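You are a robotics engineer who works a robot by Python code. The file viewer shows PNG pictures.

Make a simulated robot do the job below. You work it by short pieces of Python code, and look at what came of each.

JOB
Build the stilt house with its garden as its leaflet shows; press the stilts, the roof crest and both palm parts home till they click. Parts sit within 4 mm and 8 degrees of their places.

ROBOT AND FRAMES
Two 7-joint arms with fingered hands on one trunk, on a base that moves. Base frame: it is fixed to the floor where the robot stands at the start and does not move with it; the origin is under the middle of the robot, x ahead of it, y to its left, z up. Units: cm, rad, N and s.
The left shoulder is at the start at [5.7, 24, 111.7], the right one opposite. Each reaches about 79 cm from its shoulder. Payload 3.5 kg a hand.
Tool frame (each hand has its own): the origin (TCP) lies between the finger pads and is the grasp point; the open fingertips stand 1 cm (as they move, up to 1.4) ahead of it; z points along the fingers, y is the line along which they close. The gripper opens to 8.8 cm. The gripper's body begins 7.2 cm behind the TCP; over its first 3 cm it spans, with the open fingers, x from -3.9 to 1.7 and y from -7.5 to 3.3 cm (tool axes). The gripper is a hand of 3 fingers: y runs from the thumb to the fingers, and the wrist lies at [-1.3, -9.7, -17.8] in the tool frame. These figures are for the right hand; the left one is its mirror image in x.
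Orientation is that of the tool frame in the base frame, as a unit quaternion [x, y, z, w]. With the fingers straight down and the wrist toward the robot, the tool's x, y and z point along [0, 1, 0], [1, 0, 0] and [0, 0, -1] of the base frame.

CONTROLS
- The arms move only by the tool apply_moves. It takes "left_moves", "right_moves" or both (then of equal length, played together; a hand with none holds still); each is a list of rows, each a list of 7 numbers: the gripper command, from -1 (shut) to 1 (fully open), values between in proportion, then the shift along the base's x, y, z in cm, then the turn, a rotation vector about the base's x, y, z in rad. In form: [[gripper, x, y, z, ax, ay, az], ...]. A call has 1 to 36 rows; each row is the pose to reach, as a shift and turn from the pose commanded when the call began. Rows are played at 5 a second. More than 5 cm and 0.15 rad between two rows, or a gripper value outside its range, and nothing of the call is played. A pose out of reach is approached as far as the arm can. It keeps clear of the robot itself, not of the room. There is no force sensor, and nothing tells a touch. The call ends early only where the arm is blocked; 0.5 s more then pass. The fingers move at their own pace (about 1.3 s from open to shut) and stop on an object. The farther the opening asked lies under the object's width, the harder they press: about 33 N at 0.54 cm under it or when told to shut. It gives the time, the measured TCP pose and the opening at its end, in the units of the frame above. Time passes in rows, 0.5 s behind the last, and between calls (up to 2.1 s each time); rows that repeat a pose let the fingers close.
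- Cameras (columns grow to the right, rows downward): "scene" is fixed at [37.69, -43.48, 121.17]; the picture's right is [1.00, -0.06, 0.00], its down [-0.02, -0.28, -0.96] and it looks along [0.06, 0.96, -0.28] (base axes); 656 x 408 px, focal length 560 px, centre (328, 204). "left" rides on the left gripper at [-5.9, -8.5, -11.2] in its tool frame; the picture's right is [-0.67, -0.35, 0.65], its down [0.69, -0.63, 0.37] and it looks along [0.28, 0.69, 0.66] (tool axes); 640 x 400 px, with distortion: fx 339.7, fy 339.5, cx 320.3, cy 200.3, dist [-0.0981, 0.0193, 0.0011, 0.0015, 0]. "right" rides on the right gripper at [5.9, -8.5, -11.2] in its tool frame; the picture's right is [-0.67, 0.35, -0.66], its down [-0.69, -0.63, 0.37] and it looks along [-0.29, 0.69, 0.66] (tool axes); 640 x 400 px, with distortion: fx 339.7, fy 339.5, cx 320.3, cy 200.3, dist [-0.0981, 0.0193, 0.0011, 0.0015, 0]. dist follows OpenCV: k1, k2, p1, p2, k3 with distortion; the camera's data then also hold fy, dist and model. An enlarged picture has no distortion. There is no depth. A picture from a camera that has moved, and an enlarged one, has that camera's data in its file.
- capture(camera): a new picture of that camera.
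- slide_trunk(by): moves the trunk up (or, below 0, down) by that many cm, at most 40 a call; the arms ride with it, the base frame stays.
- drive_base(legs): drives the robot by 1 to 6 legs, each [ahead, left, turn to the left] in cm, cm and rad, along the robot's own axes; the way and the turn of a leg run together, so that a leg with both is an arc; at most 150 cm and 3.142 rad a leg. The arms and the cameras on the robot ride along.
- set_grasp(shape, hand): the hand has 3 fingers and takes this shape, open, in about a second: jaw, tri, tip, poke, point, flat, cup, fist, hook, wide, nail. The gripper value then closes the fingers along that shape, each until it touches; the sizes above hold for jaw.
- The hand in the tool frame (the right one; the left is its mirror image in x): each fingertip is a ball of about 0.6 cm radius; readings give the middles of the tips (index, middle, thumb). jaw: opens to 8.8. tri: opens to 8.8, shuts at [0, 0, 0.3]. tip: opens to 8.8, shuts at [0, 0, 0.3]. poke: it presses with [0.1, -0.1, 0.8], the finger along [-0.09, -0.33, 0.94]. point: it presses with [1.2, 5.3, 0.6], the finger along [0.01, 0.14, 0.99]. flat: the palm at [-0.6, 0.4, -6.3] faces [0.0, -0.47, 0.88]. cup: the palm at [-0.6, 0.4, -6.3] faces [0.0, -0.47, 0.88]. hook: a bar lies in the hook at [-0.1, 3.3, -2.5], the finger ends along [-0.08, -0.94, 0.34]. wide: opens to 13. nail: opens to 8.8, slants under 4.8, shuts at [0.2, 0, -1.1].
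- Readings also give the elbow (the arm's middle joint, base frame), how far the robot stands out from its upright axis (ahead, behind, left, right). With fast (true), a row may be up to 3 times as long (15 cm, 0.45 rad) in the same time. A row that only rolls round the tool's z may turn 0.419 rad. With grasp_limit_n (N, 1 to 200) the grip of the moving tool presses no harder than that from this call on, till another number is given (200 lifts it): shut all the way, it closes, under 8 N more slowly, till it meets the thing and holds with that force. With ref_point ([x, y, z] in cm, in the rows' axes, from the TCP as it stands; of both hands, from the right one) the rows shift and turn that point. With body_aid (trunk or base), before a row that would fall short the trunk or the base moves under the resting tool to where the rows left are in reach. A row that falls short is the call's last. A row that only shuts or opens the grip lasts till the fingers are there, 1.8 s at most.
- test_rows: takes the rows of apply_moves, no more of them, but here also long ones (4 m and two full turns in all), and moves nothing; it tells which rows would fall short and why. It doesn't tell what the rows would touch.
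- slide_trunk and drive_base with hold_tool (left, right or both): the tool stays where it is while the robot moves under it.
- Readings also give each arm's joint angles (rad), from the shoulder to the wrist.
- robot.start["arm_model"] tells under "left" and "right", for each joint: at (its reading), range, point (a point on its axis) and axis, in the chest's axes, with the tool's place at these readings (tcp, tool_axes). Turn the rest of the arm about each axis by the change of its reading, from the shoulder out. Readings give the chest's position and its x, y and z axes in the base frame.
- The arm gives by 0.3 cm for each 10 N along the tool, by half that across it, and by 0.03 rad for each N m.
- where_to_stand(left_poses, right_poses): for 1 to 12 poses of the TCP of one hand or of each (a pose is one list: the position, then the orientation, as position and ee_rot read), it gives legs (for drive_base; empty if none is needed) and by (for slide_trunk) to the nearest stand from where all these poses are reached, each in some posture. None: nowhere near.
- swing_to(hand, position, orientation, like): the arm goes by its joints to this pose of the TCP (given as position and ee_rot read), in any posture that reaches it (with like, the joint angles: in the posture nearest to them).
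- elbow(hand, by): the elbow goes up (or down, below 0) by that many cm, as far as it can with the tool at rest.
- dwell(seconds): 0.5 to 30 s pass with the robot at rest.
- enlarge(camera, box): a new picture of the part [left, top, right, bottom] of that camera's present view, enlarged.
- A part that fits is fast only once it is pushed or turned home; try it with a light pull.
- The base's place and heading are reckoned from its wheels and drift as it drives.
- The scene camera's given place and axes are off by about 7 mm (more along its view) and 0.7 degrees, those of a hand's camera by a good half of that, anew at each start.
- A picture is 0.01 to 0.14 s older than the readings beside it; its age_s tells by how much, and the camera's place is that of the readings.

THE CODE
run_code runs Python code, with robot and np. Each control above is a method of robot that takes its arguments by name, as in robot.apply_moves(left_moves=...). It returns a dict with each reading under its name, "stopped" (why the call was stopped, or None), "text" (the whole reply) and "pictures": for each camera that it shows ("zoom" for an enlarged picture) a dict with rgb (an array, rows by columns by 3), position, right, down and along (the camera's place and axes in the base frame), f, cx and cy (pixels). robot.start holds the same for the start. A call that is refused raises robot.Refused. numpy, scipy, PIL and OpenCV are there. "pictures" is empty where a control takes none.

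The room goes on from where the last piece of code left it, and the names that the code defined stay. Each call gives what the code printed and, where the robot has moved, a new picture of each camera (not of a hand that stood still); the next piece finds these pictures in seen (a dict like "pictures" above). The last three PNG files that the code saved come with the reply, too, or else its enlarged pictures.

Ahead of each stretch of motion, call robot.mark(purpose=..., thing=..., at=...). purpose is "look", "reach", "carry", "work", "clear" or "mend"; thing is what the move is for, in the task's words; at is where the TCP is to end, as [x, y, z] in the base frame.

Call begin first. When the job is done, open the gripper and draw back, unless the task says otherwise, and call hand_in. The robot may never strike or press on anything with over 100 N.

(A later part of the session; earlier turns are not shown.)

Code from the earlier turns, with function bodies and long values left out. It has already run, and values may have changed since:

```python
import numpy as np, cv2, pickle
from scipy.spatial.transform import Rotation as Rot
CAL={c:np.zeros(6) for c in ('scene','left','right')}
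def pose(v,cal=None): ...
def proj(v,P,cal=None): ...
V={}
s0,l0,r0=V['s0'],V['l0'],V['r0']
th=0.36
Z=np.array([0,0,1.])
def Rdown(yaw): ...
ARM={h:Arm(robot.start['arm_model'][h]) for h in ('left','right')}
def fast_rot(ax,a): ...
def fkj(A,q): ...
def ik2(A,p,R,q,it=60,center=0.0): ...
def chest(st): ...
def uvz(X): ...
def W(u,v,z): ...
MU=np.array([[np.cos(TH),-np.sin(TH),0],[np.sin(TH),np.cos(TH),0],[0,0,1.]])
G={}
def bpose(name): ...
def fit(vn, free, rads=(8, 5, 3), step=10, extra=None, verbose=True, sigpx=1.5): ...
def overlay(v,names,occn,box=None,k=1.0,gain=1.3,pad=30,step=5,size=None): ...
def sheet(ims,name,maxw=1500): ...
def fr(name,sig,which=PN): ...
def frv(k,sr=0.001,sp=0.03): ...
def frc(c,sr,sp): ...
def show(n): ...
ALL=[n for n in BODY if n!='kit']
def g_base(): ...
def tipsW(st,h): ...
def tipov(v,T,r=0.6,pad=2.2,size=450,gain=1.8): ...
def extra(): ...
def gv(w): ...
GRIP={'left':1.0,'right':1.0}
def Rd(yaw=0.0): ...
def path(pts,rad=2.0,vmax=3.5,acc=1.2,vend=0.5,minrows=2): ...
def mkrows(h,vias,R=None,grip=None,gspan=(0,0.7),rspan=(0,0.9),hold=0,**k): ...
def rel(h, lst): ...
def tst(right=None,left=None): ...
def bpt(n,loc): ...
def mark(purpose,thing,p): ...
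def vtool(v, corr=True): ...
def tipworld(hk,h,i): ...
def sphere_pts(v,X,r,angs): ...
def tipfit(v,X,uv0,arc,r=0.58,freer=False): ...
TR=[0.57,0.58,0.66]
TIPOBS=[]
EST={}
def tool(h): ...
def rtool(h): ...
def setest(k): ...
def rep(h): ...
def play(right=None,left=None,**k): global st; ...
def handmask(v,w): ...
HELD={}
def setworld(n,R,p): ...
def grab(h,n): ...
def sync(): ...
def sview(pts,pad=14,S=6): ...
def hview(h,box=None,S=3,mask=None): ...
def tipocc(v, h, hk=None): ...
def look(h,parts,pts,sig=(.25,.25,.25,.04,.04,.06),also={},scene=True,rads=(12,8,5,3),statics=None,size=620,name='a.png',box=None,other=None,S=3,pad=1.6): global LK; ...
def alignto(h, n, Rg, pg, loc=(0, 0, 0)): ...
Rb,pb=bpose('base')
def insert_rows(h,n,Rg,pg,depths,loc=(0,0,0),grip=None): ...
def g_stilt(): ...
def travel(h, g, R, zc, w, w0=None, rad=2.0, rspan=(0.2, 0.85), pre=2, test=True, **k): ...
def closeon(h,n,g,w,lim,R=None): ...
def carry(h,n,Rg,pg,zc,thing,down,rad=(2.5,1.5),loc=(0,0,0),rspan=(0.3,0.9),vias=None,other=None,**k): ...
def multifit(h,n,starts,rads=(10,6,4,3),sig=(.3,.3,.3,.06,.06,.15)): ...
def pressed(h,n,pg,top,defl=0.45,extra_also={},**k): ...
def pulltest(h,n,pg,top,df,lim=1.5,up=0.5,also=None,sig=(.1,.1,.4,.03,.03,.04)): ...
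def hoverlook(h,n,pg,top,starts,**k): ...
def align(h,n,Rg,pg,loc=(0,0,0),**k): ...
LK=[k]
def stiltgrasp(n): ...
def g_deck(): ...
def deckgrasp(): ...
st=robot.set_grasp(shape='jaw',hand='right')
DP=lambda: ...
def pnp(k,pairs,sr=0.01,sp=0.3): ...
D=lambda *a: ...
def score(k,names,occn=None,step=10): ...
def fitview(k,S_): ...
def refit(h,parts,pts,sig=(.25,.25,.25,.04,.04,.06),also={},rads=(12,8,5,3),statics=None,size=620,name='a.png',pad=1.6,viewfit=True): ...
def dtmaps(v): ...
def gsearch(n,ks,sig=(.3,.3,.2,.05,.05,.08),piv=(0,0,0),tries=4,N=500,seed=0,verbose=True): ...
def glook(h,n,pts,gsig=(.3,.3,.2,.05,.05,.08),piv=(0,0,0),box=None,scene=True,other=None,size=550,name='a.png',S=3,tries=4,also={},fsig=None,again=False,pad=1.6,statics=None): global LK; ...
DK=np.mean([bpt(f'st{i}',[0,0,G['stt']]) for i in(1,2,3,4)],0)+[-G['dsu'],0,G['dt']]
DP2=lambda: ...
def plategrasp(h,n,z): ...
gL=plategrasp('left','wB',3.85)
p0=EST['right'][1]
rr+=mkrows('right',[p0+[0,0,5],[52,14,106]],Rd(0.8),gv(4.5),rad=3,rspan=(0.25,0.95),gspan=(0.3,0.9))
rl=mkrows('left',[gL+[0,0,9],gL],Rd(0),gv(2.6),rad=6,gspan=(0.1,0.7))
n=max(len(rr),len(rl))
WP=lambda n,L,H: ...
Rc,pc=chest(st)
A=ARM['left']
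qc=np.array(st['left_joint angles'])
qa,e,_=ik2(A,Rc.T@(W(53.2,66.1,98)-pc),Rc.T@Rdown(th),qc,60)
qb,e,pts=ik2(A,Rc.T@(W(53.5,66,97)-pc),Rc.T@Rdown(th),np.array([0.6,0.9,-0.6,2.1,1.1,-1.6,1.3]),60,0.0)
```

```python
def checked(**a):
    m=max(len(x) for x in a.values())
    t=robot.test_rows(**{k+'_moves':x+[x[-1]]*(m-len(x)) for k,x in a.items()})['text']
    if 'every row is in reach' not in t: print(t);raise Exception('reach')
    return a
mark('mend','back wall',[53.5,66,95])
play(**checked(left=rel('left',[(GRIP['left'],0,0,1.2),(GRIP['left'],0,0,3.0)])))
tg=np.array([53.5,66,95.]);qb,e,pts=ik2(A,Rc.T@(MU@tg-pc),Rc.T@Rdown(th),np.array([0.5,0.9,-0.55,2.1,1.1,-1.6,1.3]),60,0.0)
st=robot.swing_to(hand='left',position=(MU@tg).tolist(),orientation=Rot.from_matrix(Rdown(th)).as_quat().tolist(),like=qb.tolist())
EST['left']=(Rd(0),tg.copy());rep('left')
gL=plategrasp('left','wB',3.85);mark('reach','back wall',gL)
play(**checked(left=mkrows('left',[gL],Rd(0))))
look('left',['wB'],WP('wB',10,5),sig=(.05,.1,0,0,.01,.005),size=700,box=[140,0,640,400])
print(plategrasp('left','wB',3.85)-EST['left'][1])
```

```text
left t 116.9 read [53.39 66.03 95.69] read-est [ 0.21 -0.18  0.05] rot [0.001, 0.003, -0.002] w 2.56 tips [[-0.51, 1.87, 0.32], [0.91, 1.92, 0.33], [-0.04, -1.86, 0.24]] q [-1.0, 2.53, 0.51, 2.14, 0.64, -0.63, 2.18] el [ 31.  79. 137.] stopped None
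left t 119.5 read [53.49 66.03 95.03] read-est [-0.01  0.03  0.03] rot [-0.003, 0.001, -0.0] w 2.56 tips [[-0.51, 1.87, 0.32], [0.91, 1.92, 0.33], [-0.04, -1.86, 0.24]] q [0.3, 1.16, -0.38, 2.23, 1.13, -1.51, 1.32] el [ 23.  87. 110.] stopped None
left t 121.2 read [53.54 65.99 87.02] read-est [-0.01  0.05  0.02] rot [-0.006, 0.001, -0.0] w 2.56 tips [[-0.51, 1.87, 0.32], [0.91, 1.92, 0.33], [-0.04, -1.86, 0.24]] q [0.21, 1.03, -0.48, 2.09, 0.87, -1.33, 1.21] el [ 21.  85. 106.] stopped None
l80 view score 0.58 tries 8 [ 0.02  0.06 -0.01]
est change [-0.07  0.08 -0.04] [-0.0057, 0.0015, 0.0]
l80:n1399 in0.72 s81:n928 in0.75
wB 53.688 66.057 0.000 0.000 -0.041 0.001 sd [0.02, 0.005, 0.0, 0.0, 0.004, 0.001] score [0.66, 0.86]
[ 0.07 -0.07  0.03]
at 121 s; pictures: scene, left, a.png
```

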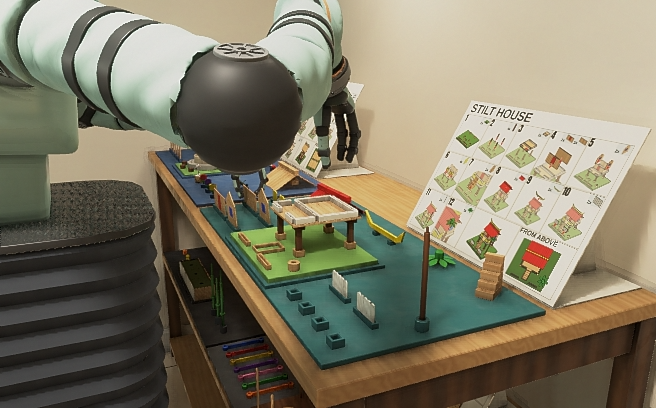

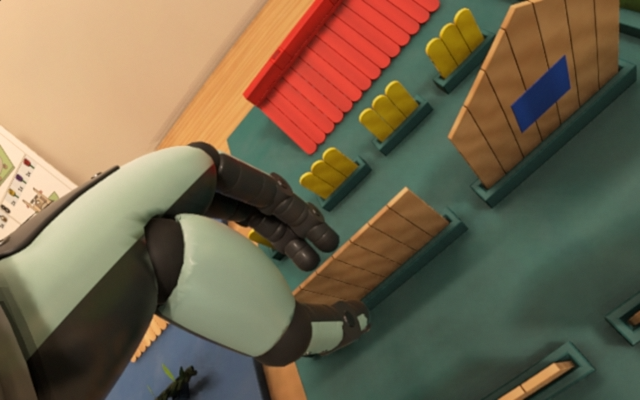

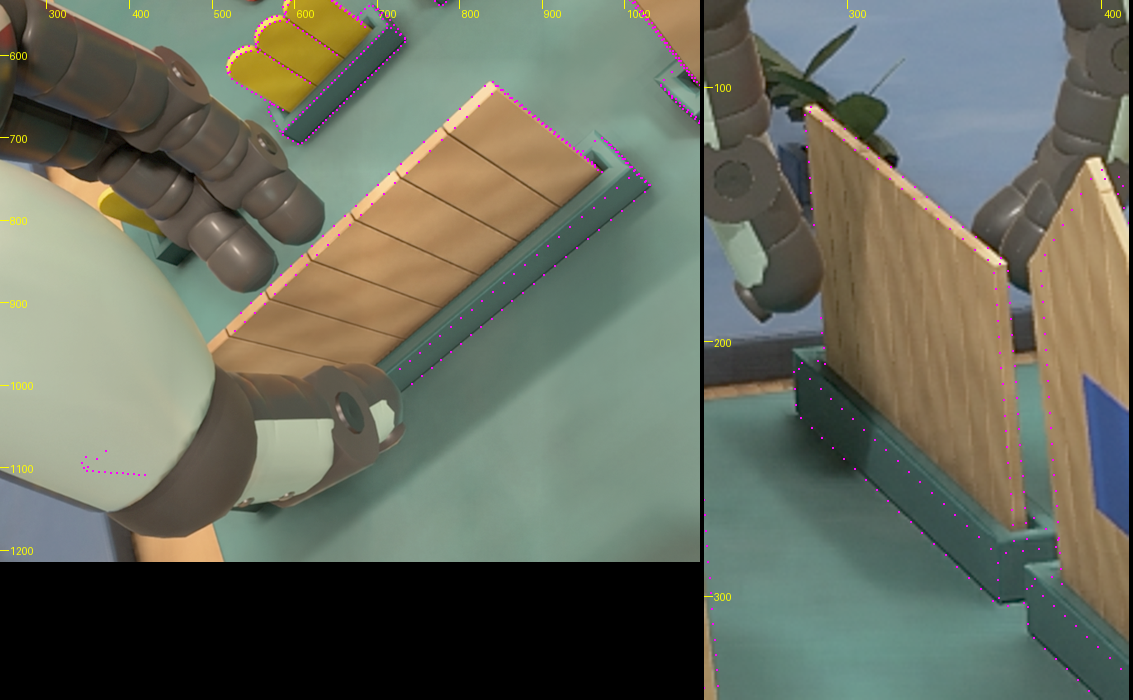

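```python
V['lB']=V[LK[0]];V['sB']=V[LK[1]]
LEFT=['wD','wB','g1','g2','ra1','ra2','ra3','ra4'];LH=['h'+n for n in LEFT]
TO2=[]
for k,i,arc in(('lB',0,(-50,120)),('lB',1,(-40,140)),('lB',2,(-80,10)),('sB',2,(-20,80)),('sB',1,(110,210))):
    X=tipworld('lB','left',i);c,_,e=tipfit(V[k],X,None,arc,TR[i]);print(k,i,proj(V[k],X),c,round(e,2))
    TO2.append((k,'left',i,c,0.045/np.linalg.norm(X-pose(V[k])[1])*V[k].f*(1.5 if i==2 else 1),'lB'))
TIPOBS=[o for o in TIPOBS if o[1]=='left']+TO2
fre={**frc('left',0.006,0.35)}
for k in('lA','lB','l2','l0','l1'): fre.update(frv(k,0.0015,0.07))
for k in('rC','r2'): fre.update(frv(k,0.002,0.1))
for n in LEFT: fre.update(fr(n,[.3,.3,0,0,.05,.02]));fre.update(fr('h'+n,[.3,.3,0,0,0,0]))
fre.update(fr('roof',[.3,.3,.2,0,0,.03]))
for k in('pt','wl','wh','gl','gs','gp','gf','rl','rh','phw','phh','phe','rw','rL','rb'): fre[k]=(None,0.15)
fre.update({'odo::0':(0,1.5),'odo::1':(0,1.5),'odo::2':(0,0.02)})
NS=LEFT+LH+['roof','base','crest'];OLD=['base','h1','h2','h3','hfe1','hfe2','fe1','fe2','stairs','trunk','htr','crest']
vn={k:(NS,NS) for k in('s0','lA','lB','l2','r2','rC')};vn.update({k:(OLD,OLD) for k in('l0','l1')})
fit(vn,fre,rads=(9,6,4,3),step=9,extra=extra,sigpx=2)
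print(CAL['left'].round(4).tolist(),[V[k].d.round(3).tolist() for k in('lA','lB','l2')]);print(extra())
print({k:round(G[k],2) for k in fre if '.' not in k and ':' not in k})
for n in LEFT+LH+['roof']: print(show(n))
setest('lB');print(plategrasp('left','wB',3.85)-EST['left'][1])
sheet([overlay(V['lA'],NS,NS,box=[600,0,1680,1300],size=1100),overlay(s0,LEFT+LH,NS,size=850,gain=1.6)],'a.png',1900)
```

```text
lB 0 [601.99 793.03] [599.35 793.06] 0.2
lB 1 [540.79 849.  ] [540.08 850.13] 0.24
lB 2 [ 677.42 1018.39] [ 676.17 1023.6 ] 0.33
sB 2 [274.76 171.82] [272.47 171.73] 0.1
sB 1 [363.67 158.14] [364.37 156.2 ] 0.24
s0:n1174 in0.86 lA:n1183 in0.78 lB:n1176 in0.76 l2:n1031 in0.92 r2:n1011 in0.93 rC:n1078 in0.83 l0:n1040 in0.90 l1:n899 in0.87
[0.0071, 0.0004, -0.0027, -0.0358, -0.3546, 0.6307] [[-0.001, 0.0, -0.0, -0.09, 0.059, 0.052], [0.0, -0.001, 0.001, 0.006, 0.051, -0.011], [0.001, -0.001, -0.001, 0.038, 0.083, -0.061]]
[-1.01  0.94 -0.08 -0.98  0.88 -0.32  0.12 -0.53  0.4  -1.11  1.3  -0.3  -0.7   1.06 -0.16  0.12  0.12]
{'pt': 0.19, 'wl': 9.97, 'wh': 4.96, 'gl': 7.01, 'gs': 5.61, 'gp': 7.72, 'gf': 0.7, 'rl': 2.98, 'rh': 3.23, 'phw': 1.02, 'phh': 0.8, 'phe': 0.87, 'rw': 1.18, 'rL': 13.99, 'rb': 1.2}
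wD 46.745 66.146 0.000 0.000 -0.042 -0.004
wB 53.748 66.128 0.000 0.000 -0.042 -0.002
g1 46.709 55.418 0.000 0.000 -0.035 0.001
g2 53.737 55.426 0.000 0.000 -0.041 -0.003
ra1 60.697 69.446 0.000 0.000 0.010 -0.006
ra2 60.737 64.436 0.000 0.000 -0.005 -0.004
ra3 60.807 59.432 0.000 0.000 -0.027 -0.001
ra4 60.812 54.430 0.000 0.000 -0.028 -0.002
hwD 46.726 66.140 0.000 0.000 0.000 0.000
hwB 53.721 66.127 0.000 0.000 0.000 0.000
hg1 46.720 55.434 0.000 0.000 0.000 0.000
hg2 53.719 55.425 0.000 0.000 0.000 0.000
hra1 60.711 69.426 0.000 0.000 0.000 0.000
hra2 60.709 64.426 0.000 0.000 0.000 0.000
hra3 60.703 59.422 0.000 0.000 0.000 0.000
hra4 60.702 54.422 0.000 0.000 0.000 0.000
roof 71.345 58.878 4.858 0.000 0.000 0.077
est change [0.01 0.03 0.02] [0.0016, -0.0004, 0.0016]
[ 0.12 -0.03  0.01]
at 121 s; pictures: a.png
```

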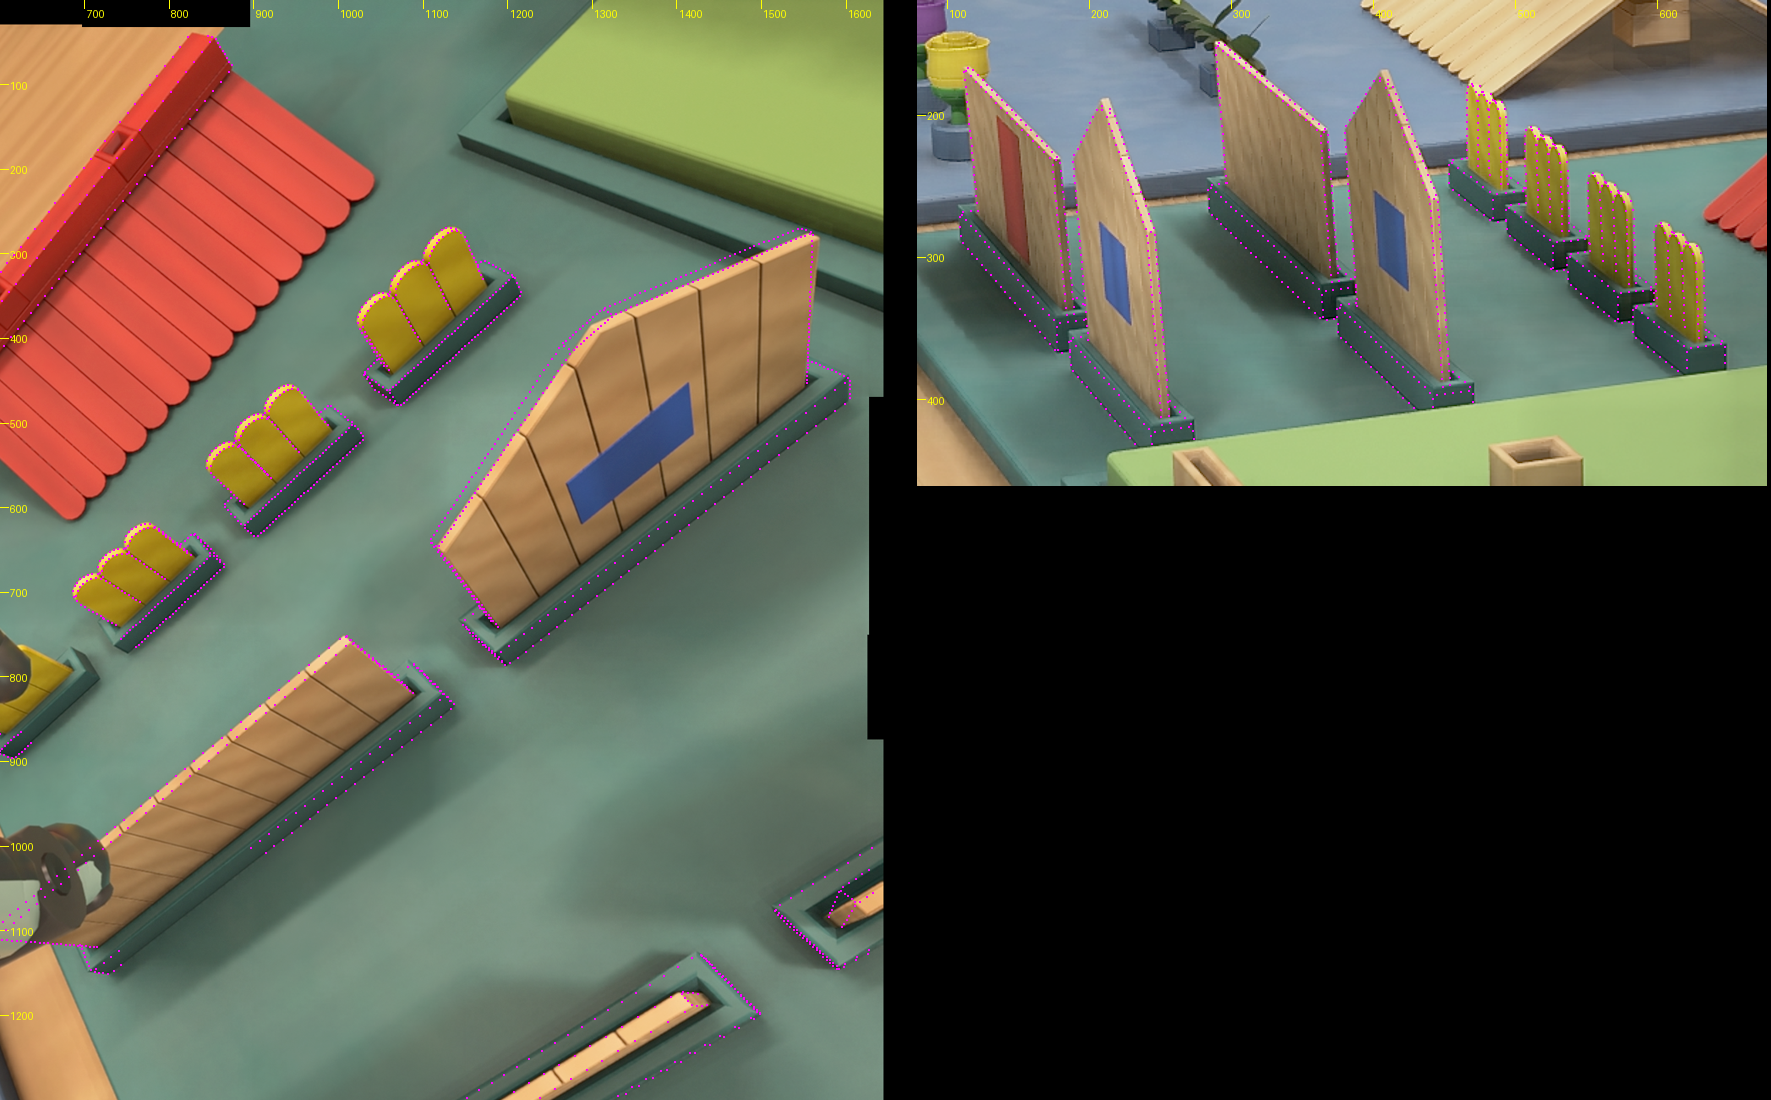

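```python
best=None
for gp,gs,ry in [(7.6,5.5,-0.06),(7.5,5.4,-0.05),(7.65,5.55,-0.07)]:
    G.update(gf=1.0,gp=gp,gs=gs);G['g2.ry']=ry;G['g2.u']=53.76;G['g1.ry']=ry;G['g1.u']=46.76
    fre={**fr('g2',[.1,.1,0,0,.03,.01]),**fr('g1',[.1,.1,0,0,.03,.01]),'gp':(None,.1),'gs':(None,.1),'gf':(None,.05),'gl':(None,.05)}
    ks=('s0','lA','lB','l2','r2','rC');fit({k:(['g1','g2'],NS) for k in ks},fre,rads=(6,4,3),step=7,verbose=False)
    sc=[round(float(score(k,['g2'],NS,6)),2) for k in ks];print(sc,{k:round(G[k],3) for k in fre})
    if best is None or sum(sc)>best[0]: best=(sum(sc),{k:G[k] for k in fre})
G.update(best[1])
sheet([overlay(V['lA'],['g2'],NS,size=600),overlay(V['rC'],['g2'],NS,size=600),overlay(s0,['g2'],NS,size=600)],'a.png',1900)
```

```text
[0.45, 0.76, 0.61, 0.4, 0.41, 0.33] {'g2.u': 53.817, 'g2.v': 55.421, 'g2.ry': -0.079, 'g2.yaw': -0.003, 'g1.u': 46.71, 'g1.v': 55.42, 'g1.ry': -0.034, 'g1.yaw': 0.001, 'gp': 7.669, 'gs': 5.552, 'gf': 0.923, 'gl': 6.998}
[0.46, 0.75, 0.62, 0.39, 0.4, 0.32] {'g2.u': 53.815, 'g2.v': 55.421, 'g2.ry': -0.079, 'g2.yaw': -0.003, 'g1.u': 46.715, 'g1.v': 55.448, 'g1.ry': -0.034, 'g1.yaw': 0.003, 'gp': 7.676, 'gs': 5.548, 'gf': 0.887, 'gl': 6.997}
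[0.45, 0.8, 0.69, 0.4, 0.42, 0.3] {'g2.u': 53.803, 'g2.v': 55.419, 'g2.ry': -0.077, 'g2.yaw': -0.003, 'g1.u': 46.779, 'g1.v': 55.439, 'g1.ry': -0.071, 'g1.yaw': 0.004, 'gp': 7.637, 'gs': 5.561, 'gf': 0.984, 'gl': 6.975}
at 121 s; pictures: a.png
```

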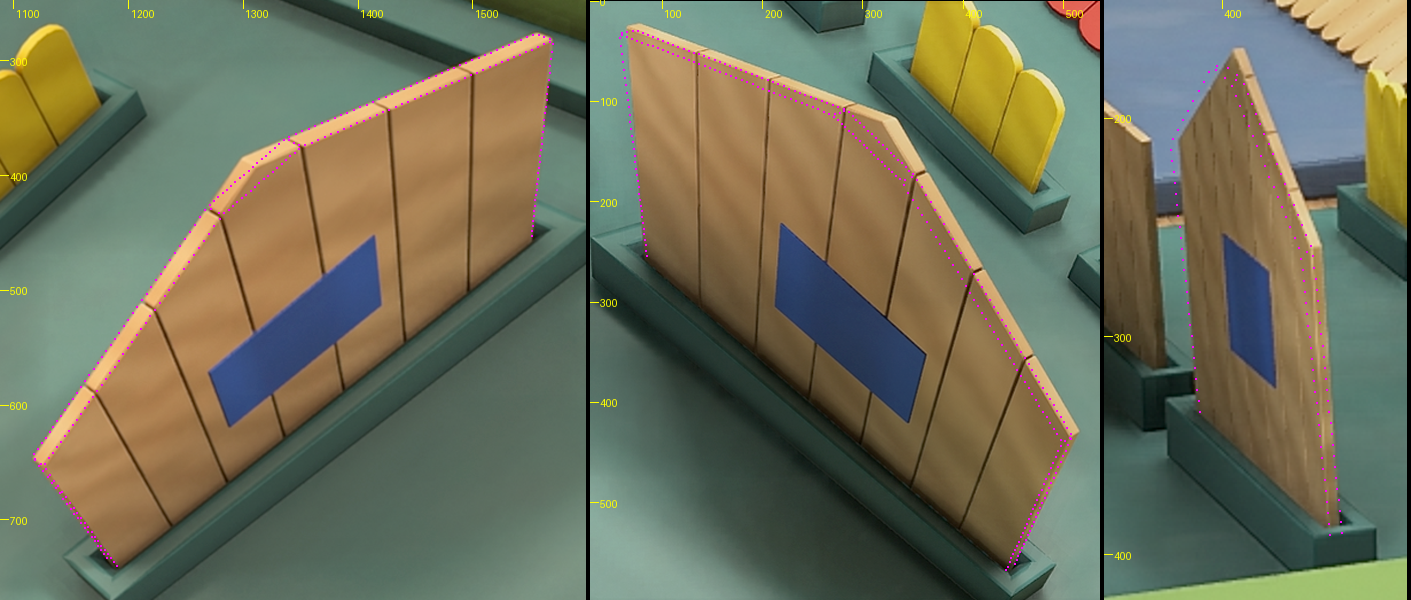

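```python
G.update(gf=0.02,gp=7.98,gs=5.55);G['g2.ry']=-0.04;G['g2.u']=53.74;G['g1.ry']=-0.036;G['g1.u']=46.72
fre={**fr('g2',[.1,.1,0,0,.03,.01]),**fr('g1',[.1,.1,0,0,.03,.01]),'gp':(None,.1),'gs':(None,.1),'gl':(None,.05)}
ks=('s0','l2','r2','rC');fit({k:(['g1','g2'],NS) for k in ks},fre,rads=(6,4,3),step=7);print({k:round(G[k],3) for k in fre})
G['g2.ry']=-0.078;G['g2.u']=53.8
ks=('lA','lB','sB');fit({k:(['g2'],NS) for k in ks},fr('g2',[.1,.1,0,0,.03,.01]),rads=(6,4,3),step=7);print(show('g2'))
ALL=[n for n in ALL if n not in('g1',)]+['g1']
closeon('left','wB',plategrasp('left','wB',3.85),1.6,6)
mark('carry','back wall',[63.2,36.8,94.7])
play(left=rel('left',[(-1,0,0,0.3),(-1,0,0,0.8),(-1,0,0,1.4),(-1,0,0,1.9)]))
sync();glook('left','wB',WP('wB',10,5),gsig=(.2,.2,.15,.04,.12,.08),piv=(0,0,3.85),box=[140,0,640,400],size=700)
```

```text
s0:n181 in0.99 l2:n51 in0.86 r2:n72 in1.00 rC:n240 in0.97
{'g2.u': 53.754, 'g2.v': 55.437, 'g2.ry': -0.043, 'g2.yaw': -0.0, 'g1.u': 46.727, 'g1.v': 55.448, 'g1.ry': -0.036, 'g1.yaw': -0.0, 'gp': 7.961, 'gs': 5.583, 'gl': 7.009}
lA:n220 in0.93 lB:n189 in0.83 sB:n88 in1.00
g2 53.769 55.441 0.000 0.000 -0.073 0.001
left t 123.3 read [53.52 65.88 86.92] read-est [-0.08 -0.14 -0.08] rot [-0.004, -0.001, -0.0] w 0.17 tips [[-0.47, 0.5, 0.31], [0.91, 0.55, 0.3], [-0.06, -0.52, 0.19]] q [0.22, 1.02, -0.48, 2.08, 0.87, -1.33, 1.21] el [ 21.  84. 106.] stopped None
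left t 124.4 read [53.56 65.92 88.93] read-est [-0.04 -0.1   0.03] rot [-0.004, -0.001, -0.0] w 0.1 tips [[-0.47, 0.5, 0.31], [0.89, 0.49, 0.37], [-0.06, -0.52, 0.19]] q [0.23, 1.05, -0.46, 2.13, 0.92, -1.37, 1.24] el [ 21.  85. 107.] stopped None
l82 view score 0.69 tries 1 [-0.06  0.15 -0.01]
est change [-0.04 -0.02  0.01] [-0.0007, 0.0002, -0.0001]
search [0.84 0.84 0.84 0.84] [0.046, 0.049, 0.08, -0.021, 0.072, 0.009]
est change [0. 0. 0.] [0.0, 0.0, 0.0]
l82:n1520 in0.86 s83:n844 in0.83
wB 53.477 66.080 1.982 -0.022 0.030 0.008 sd [0.006, 0.006, 0.01, 0.001, 0.001, 0.001] score [0.82, 0.85]
in hand [ 0.09 -0.06  4.07] [-0.016, 0.028, 0.007]
at 124 s; pictures: scene, left, a.png
```

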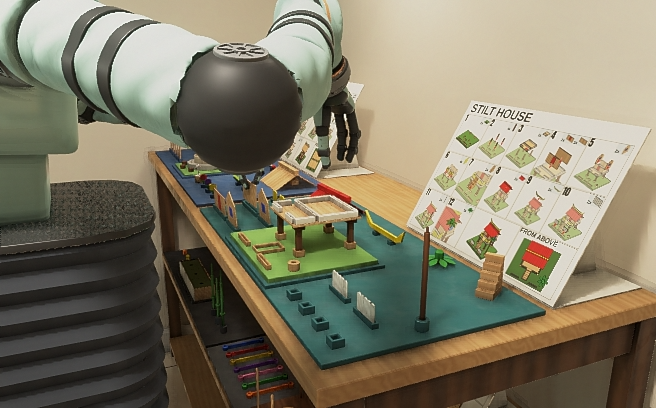

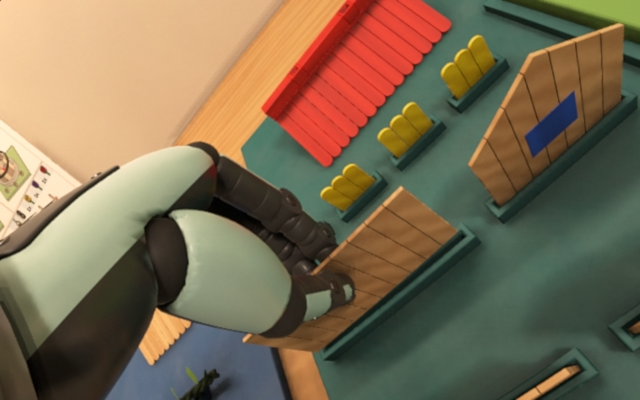

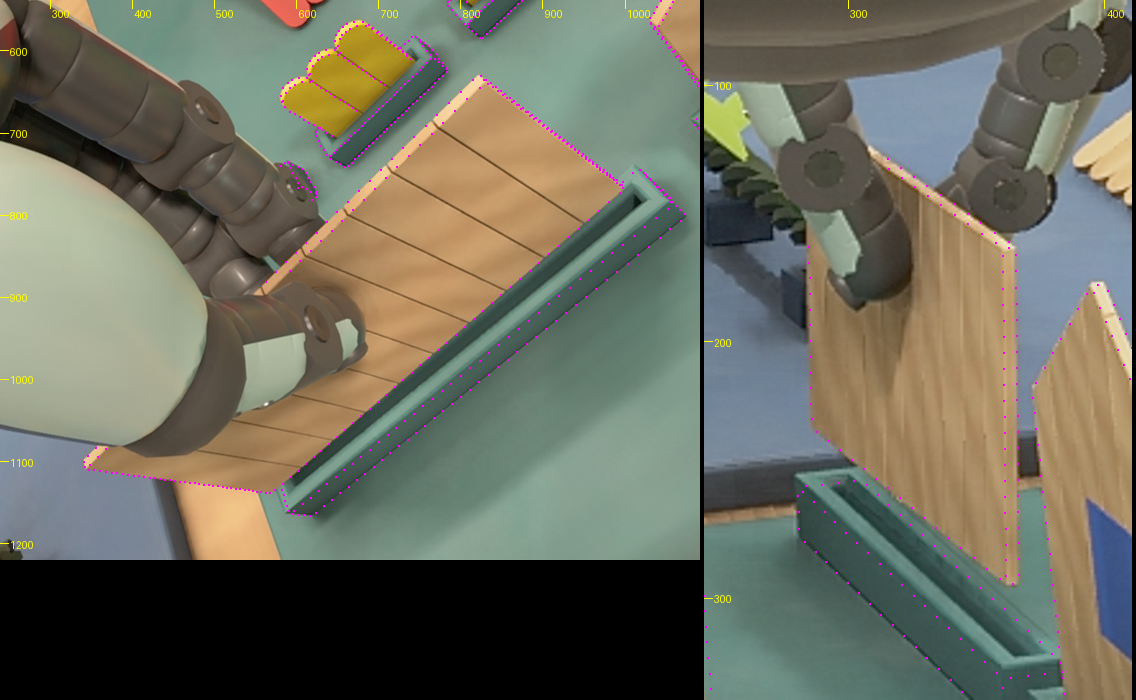

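```python
def slot(name):
    R,p=bpose('deck');g=G
    loc,yaw={'back':((g['cbu'],0),0),'front':((g['cmu'],0),0),'gR':((g['cgu'],-g['cgv']),-np.pi/2),'gL':((g['cgu'],g['cgv']),-np.pi/2),
      'sR':((g['csu'],-g['cgv']),-np.pi/2),'sL':((g['csu'],g['cgv']),-np.pi/2),'fR':((g['cfu'],-g['cfv']),0),'fL':((g['cfu'],g['cfv']),0)}[name]
    return R@fast_rot(Z,yaw),p+R@np.array([loc[0],loc[1],0.])
def report(n,name,L):
    Rg,pg=slot(name) if isinstance(name,str) else name
    e=[(Rg.T@(bpt(n,[0,s*L/2,0])-pg)-[0,s*L/2,0]).round(2).tolist() for s in(-1,1)]
    print('ends vs slot',e,'rot',Rot.from_matrix(Rg.T@bpose(n)[0]).as_rotvec().round(3).tolist());return np.array(e)
Rg,pg=slot('back')
carry('left','wB',Rg,pg+[0,0,1.3],97.5,'back wall',1.3,rad=(3,1.5),vias=lambda p0,pt:[[p0[0],p0[1],97.8],[pt[0],pt[1],97.8],pt],vmax=3.0,acc=0.9)
sync();glook('left','wB',WP('wB',10,5)+[pg],gsig=(.15,.15,.1,.03,.06,.04),piv=(0,0,3.85),box=[140,0,640,400],size=600,other=('right',[90,0,290,190]),also=fr('deck',[.03,.03,.02,0,0,.003]),tries=2)
print(show('deck'));report('wB','back',10)
```

```text
left t 129.2 read [63.37 36.62 95.98] read-est [ 0.21 -0.1   0.07] rot [0.019, -0.031, -0.012] w 0.0 tips [[-0.47, 0.5, 0.31], [0.89, 0.49, 0.37], [-0.06, -0.52, 0.19]] q [1.01, 0.35, -0.9, 1.66, 0.99, -1.96, 1.76] el [ 42.  64. 107.] stopped None
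l84 view score 0.88 tries 1 [ 0.03  0.13 -0.17]
r86 view score 0.79 tries 1 [-0.13 -0.08  0.08]
est change [-0.01 -0.04  0.03] [0.001, 0.0014, -0.0038]
search [0.81 0.81] [0.026, 0.021, -0.055, 0.002, 0.033, 0.004]
est change [0. 0. 0.] [0.0, 0.0, 0.0]
l84:n718 in0.94 s85:n590 in0.94 r86:n1808 in0.92
wB 63.113 36.887 8.954 0.003 0.032 0.001 sd [0.006, 0.008, 0.007, 0.001, 0.001, 0.001] score [0.82, 0.77, 0.83]
in hand [ 0.11 -0.17  4.1 ] [-0.016, 0.061, 0.009]
deck 57.390 36.893 7.667 -0.000 -0.001 0.002
ends vs slot [[-0.13, -0.02, 1.26], [-0.12, -0.02, 1.3]] rot [0.004, 0.034, -0.001]
at 129 s; pictures: scene, left, a.png
```

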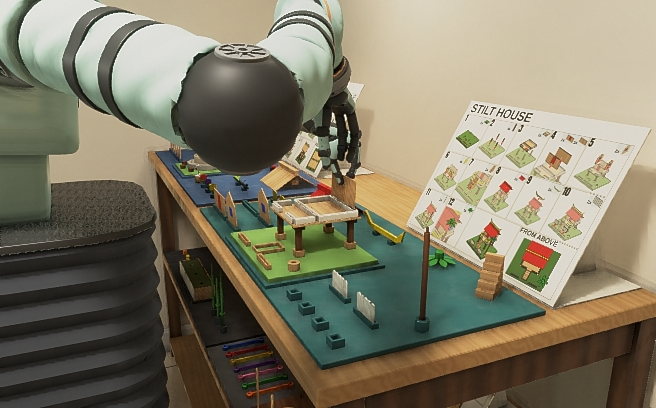

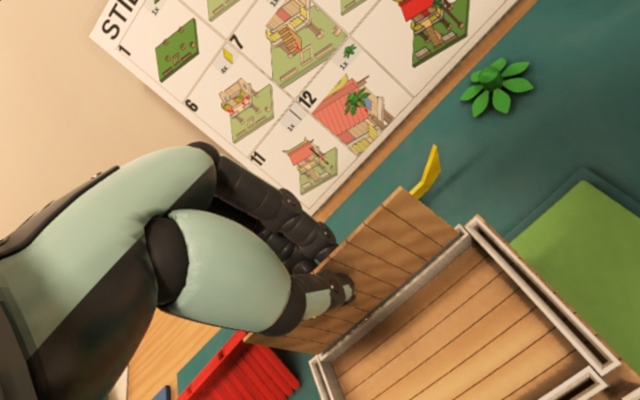

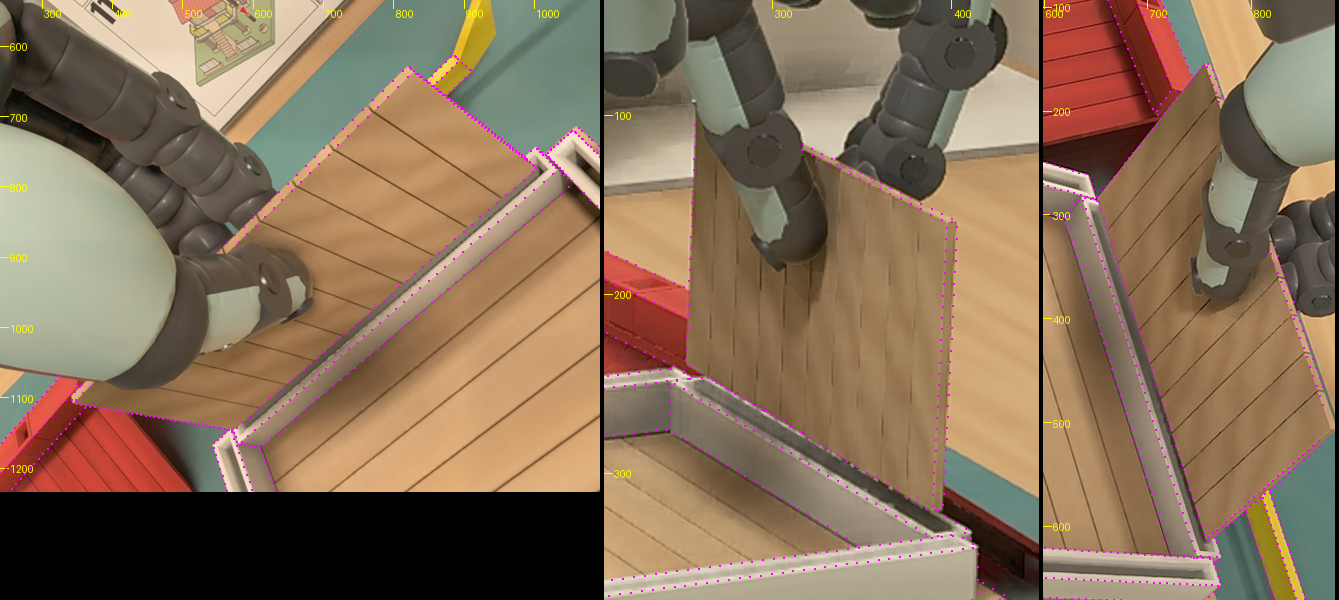

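```python
Rg,pg=slot('back')
play(left=insert_rows('left','wB',Rg,pg+[0.02,0,0],[1.22,1.08,0.85,0.55,0.25,0.03]))
sync();glook('left','wB',WP('wB',10,5)+[pg],gsig=(.1,.1,.3,.03,.06,.02),piv=(0,0,3.85),box=[140,0,640,400],size=450,other=('right',[90,0,290,190]),tries=2)
report('wB','back',10)
```

```text
left t 130.9 read [63.25 36.64 94.65] read-est [ 0.07 -0.08 -0.01] rot [0.013, -0.061, -0.01] w 0.0 tips [[-0.47, 0.5, 0.31], [0.98, 0.6, 0.32], [-0.06, -0.52, 0.19]] q [0.98, 0.36, -0.93, 1.67, 0.92, -1.9, 1.76] el [ 41.  64. 106.] stopped None
l87 view score 0.85 tries 1 [-0.07  0.15 -0.14]
r89 view score 0.73 tries 1 [-0.12  0.01  0.13]
est change [-0.03  0.05  0.02] [-0.0036, 0.0037, -0.005]
search [0.72 0.71] [-0.018, -0.032, 0.042, 0.006, -0.01, 0.006]
est change [0. 0. 0.] [0.0, 0.0, 0.0]
l87:n633 in0.96 s88:n688 in0.89 r89:n1769 in0.89
wB 63.220 36.935 7.749 0.004 -0.005 0.004 sd [0.013, 0.007, 0.01, 0.002, 0.004, 0.001] score [0.8, 0.76, 0.79]
in hand [ 0.1  -0.15  4.06] [-0.009, 0.055, 0.015]
ends vs slot [[-0.01, 0.03, 0.06], [-0.03, 0.03, 0.09]] rot [0.004, -0.004, 0.002]
at 131 s; pictures: scene, left, a.png
```

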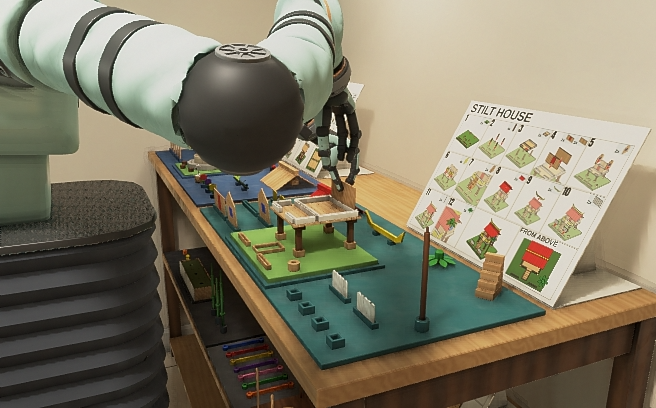

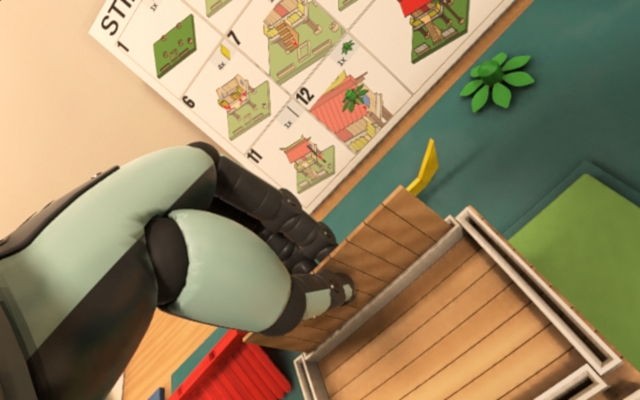

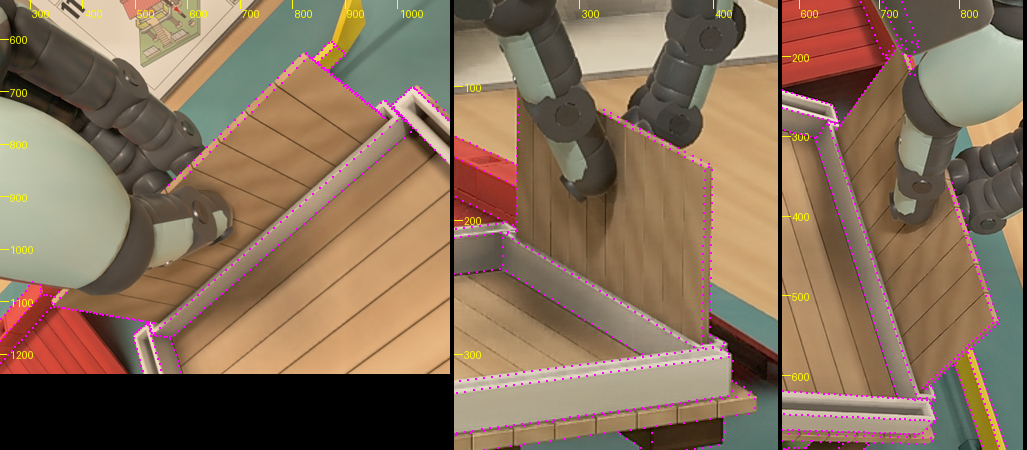

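```python
def release(h,n,dz,w):
    HELD.pop(h,None);G[n+'.z']-=dz
    rows=rel(h,[(-1,0,0,-dz),(gv(w),0,0,-dz)]);return rows
def goafter(h,head,w0,vias,R,w,**k):
    # rows: head, then a path that starts where head ends
    R0,p0=tool(h);d=MU.T@np.array(head[-1][1:4]);EST[h]=(R0,p0+d);GRIP0=GRIP[h];GRIP[h]=gv(w0)
    rows=mkrows(h,vias,R,gv(w),**k);EST[h]=(R0,p0);GRIP[h]=GRIP0
    for r in rows: r[1:4]=(np.array(r[1:4])+head[-1][1:4]).tolist()
    return head+rows
gL=plategrasp('left','wD',3.85);p0=EST['left'][1]
rows=goafter('left',release('left','wB',0.08,2.2),2.2,[[p0[0],p0[1],98],[54,56,96.5],[gL[0],gL[1],93],gL],Rd(0),2.4,rad=[1.6,6,3],rspan=(0.25,0.85))
print(len(rows));mark('reach','wall with the door',gL);play(**checked(left=rows))
look('left',['wD'],WP('wD',10,5),sig=(.05,.1,0,0,.03,.005),size=550,box=[140,0,640,400])
print(plategrasp('left','wD',3.85)-EST['left'][1])
```

```text
19
left t 136.3 read [46.69 66.06 87.06] read-est [0.09 0.02 0.06] rot [0.006, -0.005, 0.007] w 2.33 tips [[-0.55, 1.79, 0.28], [0.85, 1.89, 0.35], [0.0, -1.82, 0.26]] q [0.05, 1.19, -0.52, 2.3, 0.73, -1.28, 1.4] el [ 17.  87. 110.] stopped None
l90 view score 0.62 tries 8 [-0.02  0.23 -0.05]
est change [ 0.13  0.23 -0.07] [0.0058, -0.004, 0.0072]
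l90:n1232 in0.71 s91:n456 in0.73
wD 46.709 66.145 0.000 0.000 -0.035 -0.000 sd [0.019, 0.005, 0.0, 0.0, 0.004, 0.001] score [0.66, 0.78]
[-0.14 -0.24  0.07]
at 136 s; pictures: scene, left, a.png
```

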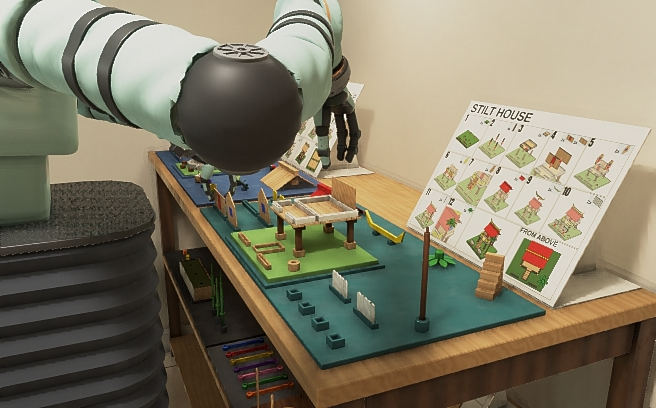

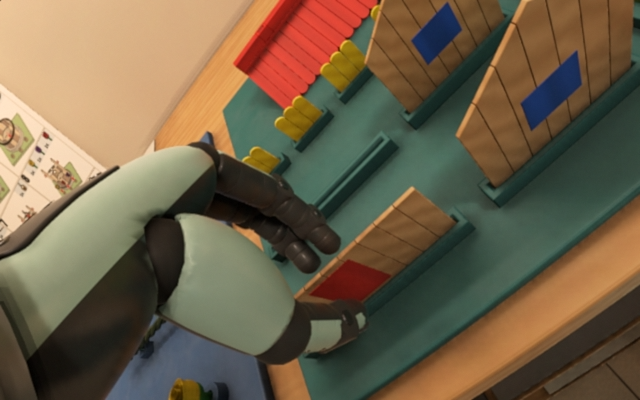

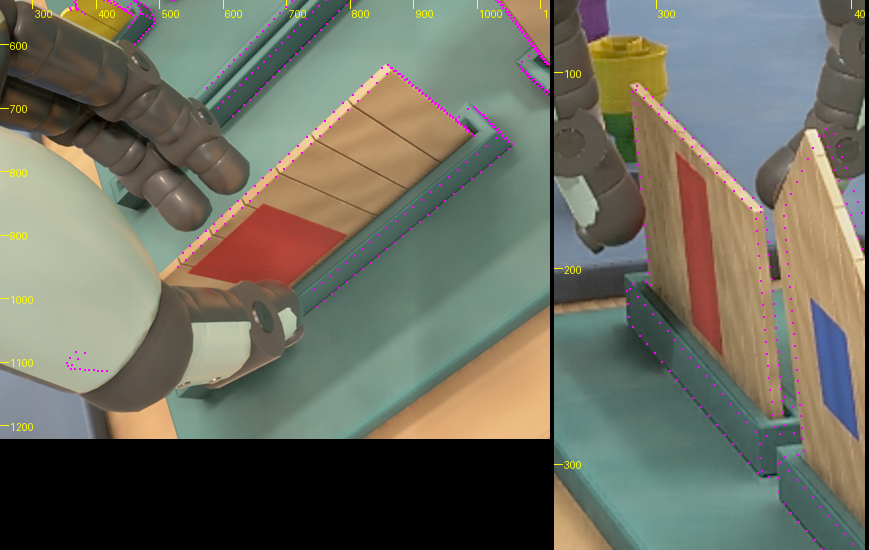

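```python
G['g1.ry']=-0.07;G['g1.u']=46.75
fit({k:(['g1'],ALL) for k in LK},fr('g1',[.1,.1,0,0,.03,.01]),rads=(8,5,3),step=7);print(show('g1'))
closeon('left','wD',plategrasp('left','wD',3.85)+[0.05,0,0],1.6,6,R=Rd(0))
n,Rr,pr=HELD['left'];HELD['left']=(n,Rd(0)@Rot.from_rotvec([-0.012,0.055,0.008]).as_matrix(),np.array([0.1,-0.15,4.1]))
Rg,pg=slot('front')
carry('left','wD',Rg,pg+[0,0,1.3],97.5,'wall with the door',1.3,rad=(2.5,4,1.5),vias=lambda p0,pt:[[p0[0],p0[1],93.5],[50,64,97.2],[pt[0],pt[1],97.8],pt],vmax=3.0,acc=0.9)
sync();glook('left','wD',WP('wD',10,5)+[pg],gsig=(.2,.2,.12,.04,.08,.06),piv=(0,0,3.85),box=[140,0,640,400],size=550,other=('right',[90,0,290,190]),also={**fr('deck',[.03,.03,.02,0,0,.003]),**fr('wB',[.05,.05,.08,.01,.05,.01])},tries=3)
print(show('deck'),show('wB'));report('wD','front',10)
```

```text
l90:n171 in0.81 s91:n93 in0.99
g1 46.781 55.444 0.000 0.000 -0.076 0.003
left t 139.0 read [46.64 65.64 86.99] read-est [ 0.   -0.4  -0.01] rot [0.001, -0.002, -0.002] w 0.01 tips [[-0.55, 0.48, 0.39], [1.0, 0.39, 0.38], [-0.05, -0.57, 0.22]] q [0.06, 1.19, -0.52, 2.31, 0.74, -1.28, 1.4] el [ 17.  87. 109.] stopped None
left t 143.1 read [55.69 36.15 95.92] read-est [-0.07 -0.58 -0.  ] rot [0.009, -0.055, -0.01] w 0.01 tips [[-0.55, 0.48, 0.39], [0.87, 0.35, 0.35], [0.01, -0.55, 0.23]] q [0.95, 0.39, -1.0, 1.95, 1.09, -2.21, 2.08] el [ 40.  65. 106.] stopped None
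l92 view score 0.71 tries 3 [ 0.03  0.17 -0.09]
r94 view score 0.74 tries 1 [-0.21 -0.17 -0.02]
est change [-0.13 -0.49 -0.01] [-0.0054, 0.0034, -0.0014]
search [0.84 0.84 0.84] [-0.079, 0.021, -0.055, 0.021, 0.029, 0.016]
est change [0. 0. 0.] [0.0, 0.0, 0.0]
l92:n1405 in0.90 s93:n1113 in0.90 r94:n1743 in0.90
wD 55.508 36.477 8.903 0.014 0.031 0.018 sd [0.005, 0.007, 0.007, 0.001, 0.001, 0.001] score [0.85, 0.84, 0.8]
in hand [ 0.19 -0.36  4.13] [0.007, 0.084, 0.021]
deck 57.394 36.909 7.672 -0.000 -0.001 0.007 wB 63.220 36.929 7.640 -0.001 -0.001 0.005
ends vs slot [[-0.28, -0.42, 1.16], [-0.39, -0.42, 1.31]] rot [0.015, 0.032, 0.011]
at 143 s; pictures: scene, left, a.png
```

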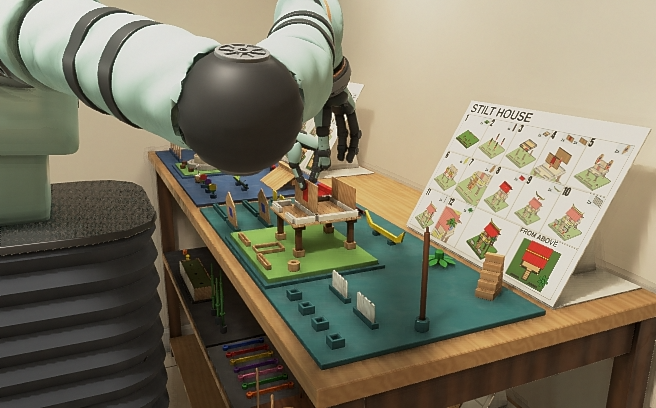

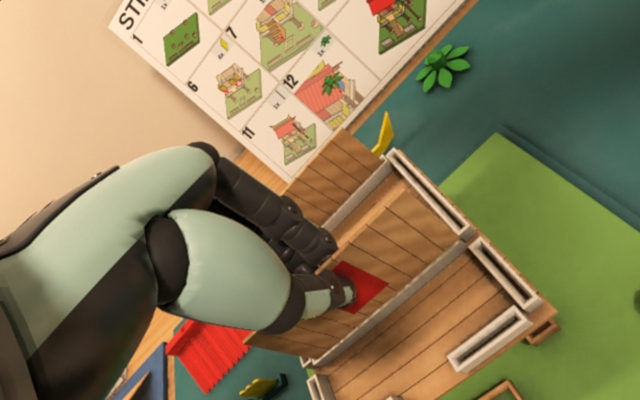

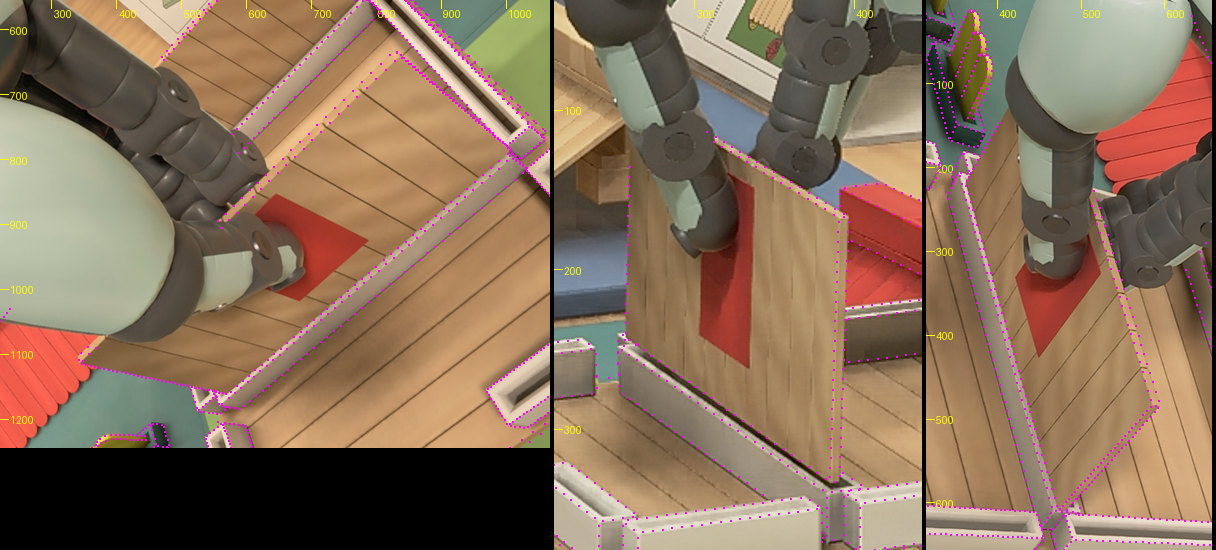

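```python
def platelook(h,n,L,H,zg,pg,gsig=(.12,.12,.1,.02,.04,.02),also={},size=450,other=('right',[90,0,290,190]),**k):
    sync();glook(h,n,WP(n,L,H)+[pg],gsig=gsig,piv=(0,0,zg),box=[140,0,640,400] if h=='left' else [0,0,480,400],size=size,other=other,tries=2,also=also,**k)
def seat(h,n,name,L,H,zg,ztop=0.92,tol=0.14,lead=0.015,**k):
    Rg,pg=slot(name) if isinstance(name,str) else name
    e=report(n,name,L)
    if np.abs(e[:,:2]).max()>0.2:
        align(h,n,Rg,pg+[0,0,ztop+0.25]);platelook(h,n,L,H,zg,pg,name='b.png',**k);e=report(n,name,L)
        if np.abs(e[:,:2]).max()>0.22: print('not lowered');return False
    z0=e[:,2].mean();play(**{h:insert_rows(h,n,Rg,pg+Rg@[lead,0,0],[max(z0-0.08,ztop+0.2),ztop+0.12,ztop-0.1,ztop*0.55,0.22,0.0])})
    platelook(h,n,L,H,zg,pg,gsig=(.1,.1,.3,.03,.06,.02),name='b.png',**k);report(n,name,L);return True
seat('left','wD','front',10,5,3.85)
```

```text
ends vs slot [[-0.28, -0.42, 1.16], [-0.39, -0.42, 1.31]] rot [0.015, 0.032, 0.011]
left t 144.7 read [55.98 36.84 95.84] read-est [ 0.13  0.12 -0.  ] rot [-0.007, -0.088, -0.016] w 0.01 tips [[-0.55, 0.48, 0.39], [0.87, 0.35, 0.35], [0.01, -0.55, 0.23]] q [0.94, 0.42, -1.01, 1.98, 1.03, -2.16, 2.05] el [ 40.  66. 106.] stopped None
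l95 view score 0.8 tries 1 [ 0.03  0.03 -0.16]
r97 view score 0.78 tries 1 [-0.21 -0.17  0.01]
est change [-0.04  0.14  0.08] [0.0014, -0.0005, 0.0022]
search [0.8 0.8] [0.0, 0.005, 0.001, 0.0, -0.002, -0.0]
est change [0. 0. 0.] [0.0, 0.0, 0.0]
l95:n1276 in0.91 s96:n1135 in0.89 r97:n1743 in0.90
wD 55.813 37.044 8.918 0.001 -0.004 0.009 sd [0.005, 0.005, 0.007, 0.001, 0.001, 0.001] score [0.81, 0.75, 0.79]
in hand [ 0.2  -0.35  4.13] [0.007, 0.082, 0.021]
ends vs slot [[-0.02, 0.15, 1.24], [-0.04, 0.15, 1.25]] rot [0.001, -0.003, 0.002]
left t 146.4 read [56.08 36.53 94.77] read-est [ 0.22 -0.19  0.1 ] rot [-0.006, -0.089, -0.017] w 0.01 tips [[-0.55, 0.48, 0.39], [0.87, 0.35, 0.35], [0.01, -0.55, 0.23]] q [0.93, 0.42, -1.03, 1.96, 0.99, -2.11, 2.03] el [ 40.  66. 105.] stopped None
l98 view score 0.7 tries 2 [ 0.1  -0.03 -0.08]
r100 view score 0.64 tries 8 [-0.11 -0.05  0.06]
est change [ 0.11 -0.08  0.13] [0.0029, -0.0048, 0.0066]
search [0.65 0.65] [-0.013, -0.146, 0.191, 0.07, 0.039, -0.015]
est change [0. 0. 0.] [0.0, 0.0, 0.0]
l98:n1222 in0.84 s99:n1202 in0.79 r100:n1729 in0.80
wD 55.825 36.952 7.997 0.074 0.032 -0.000 sd [0.011, 0.006, 0.011, 0.002, 0.003, 0.001] score [0.7, 0.64, 0.56]
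in hand [ 0.32 -0.49  3.92] [0.077, 0.122, 0.004]
ends vs slot [[-0.06, 0.07, -0.04], [0.03, 0.04, 0.69]] rot [0.074, 0.033, -0.007]
at 146 s; pictures: scene, left, b.png
```

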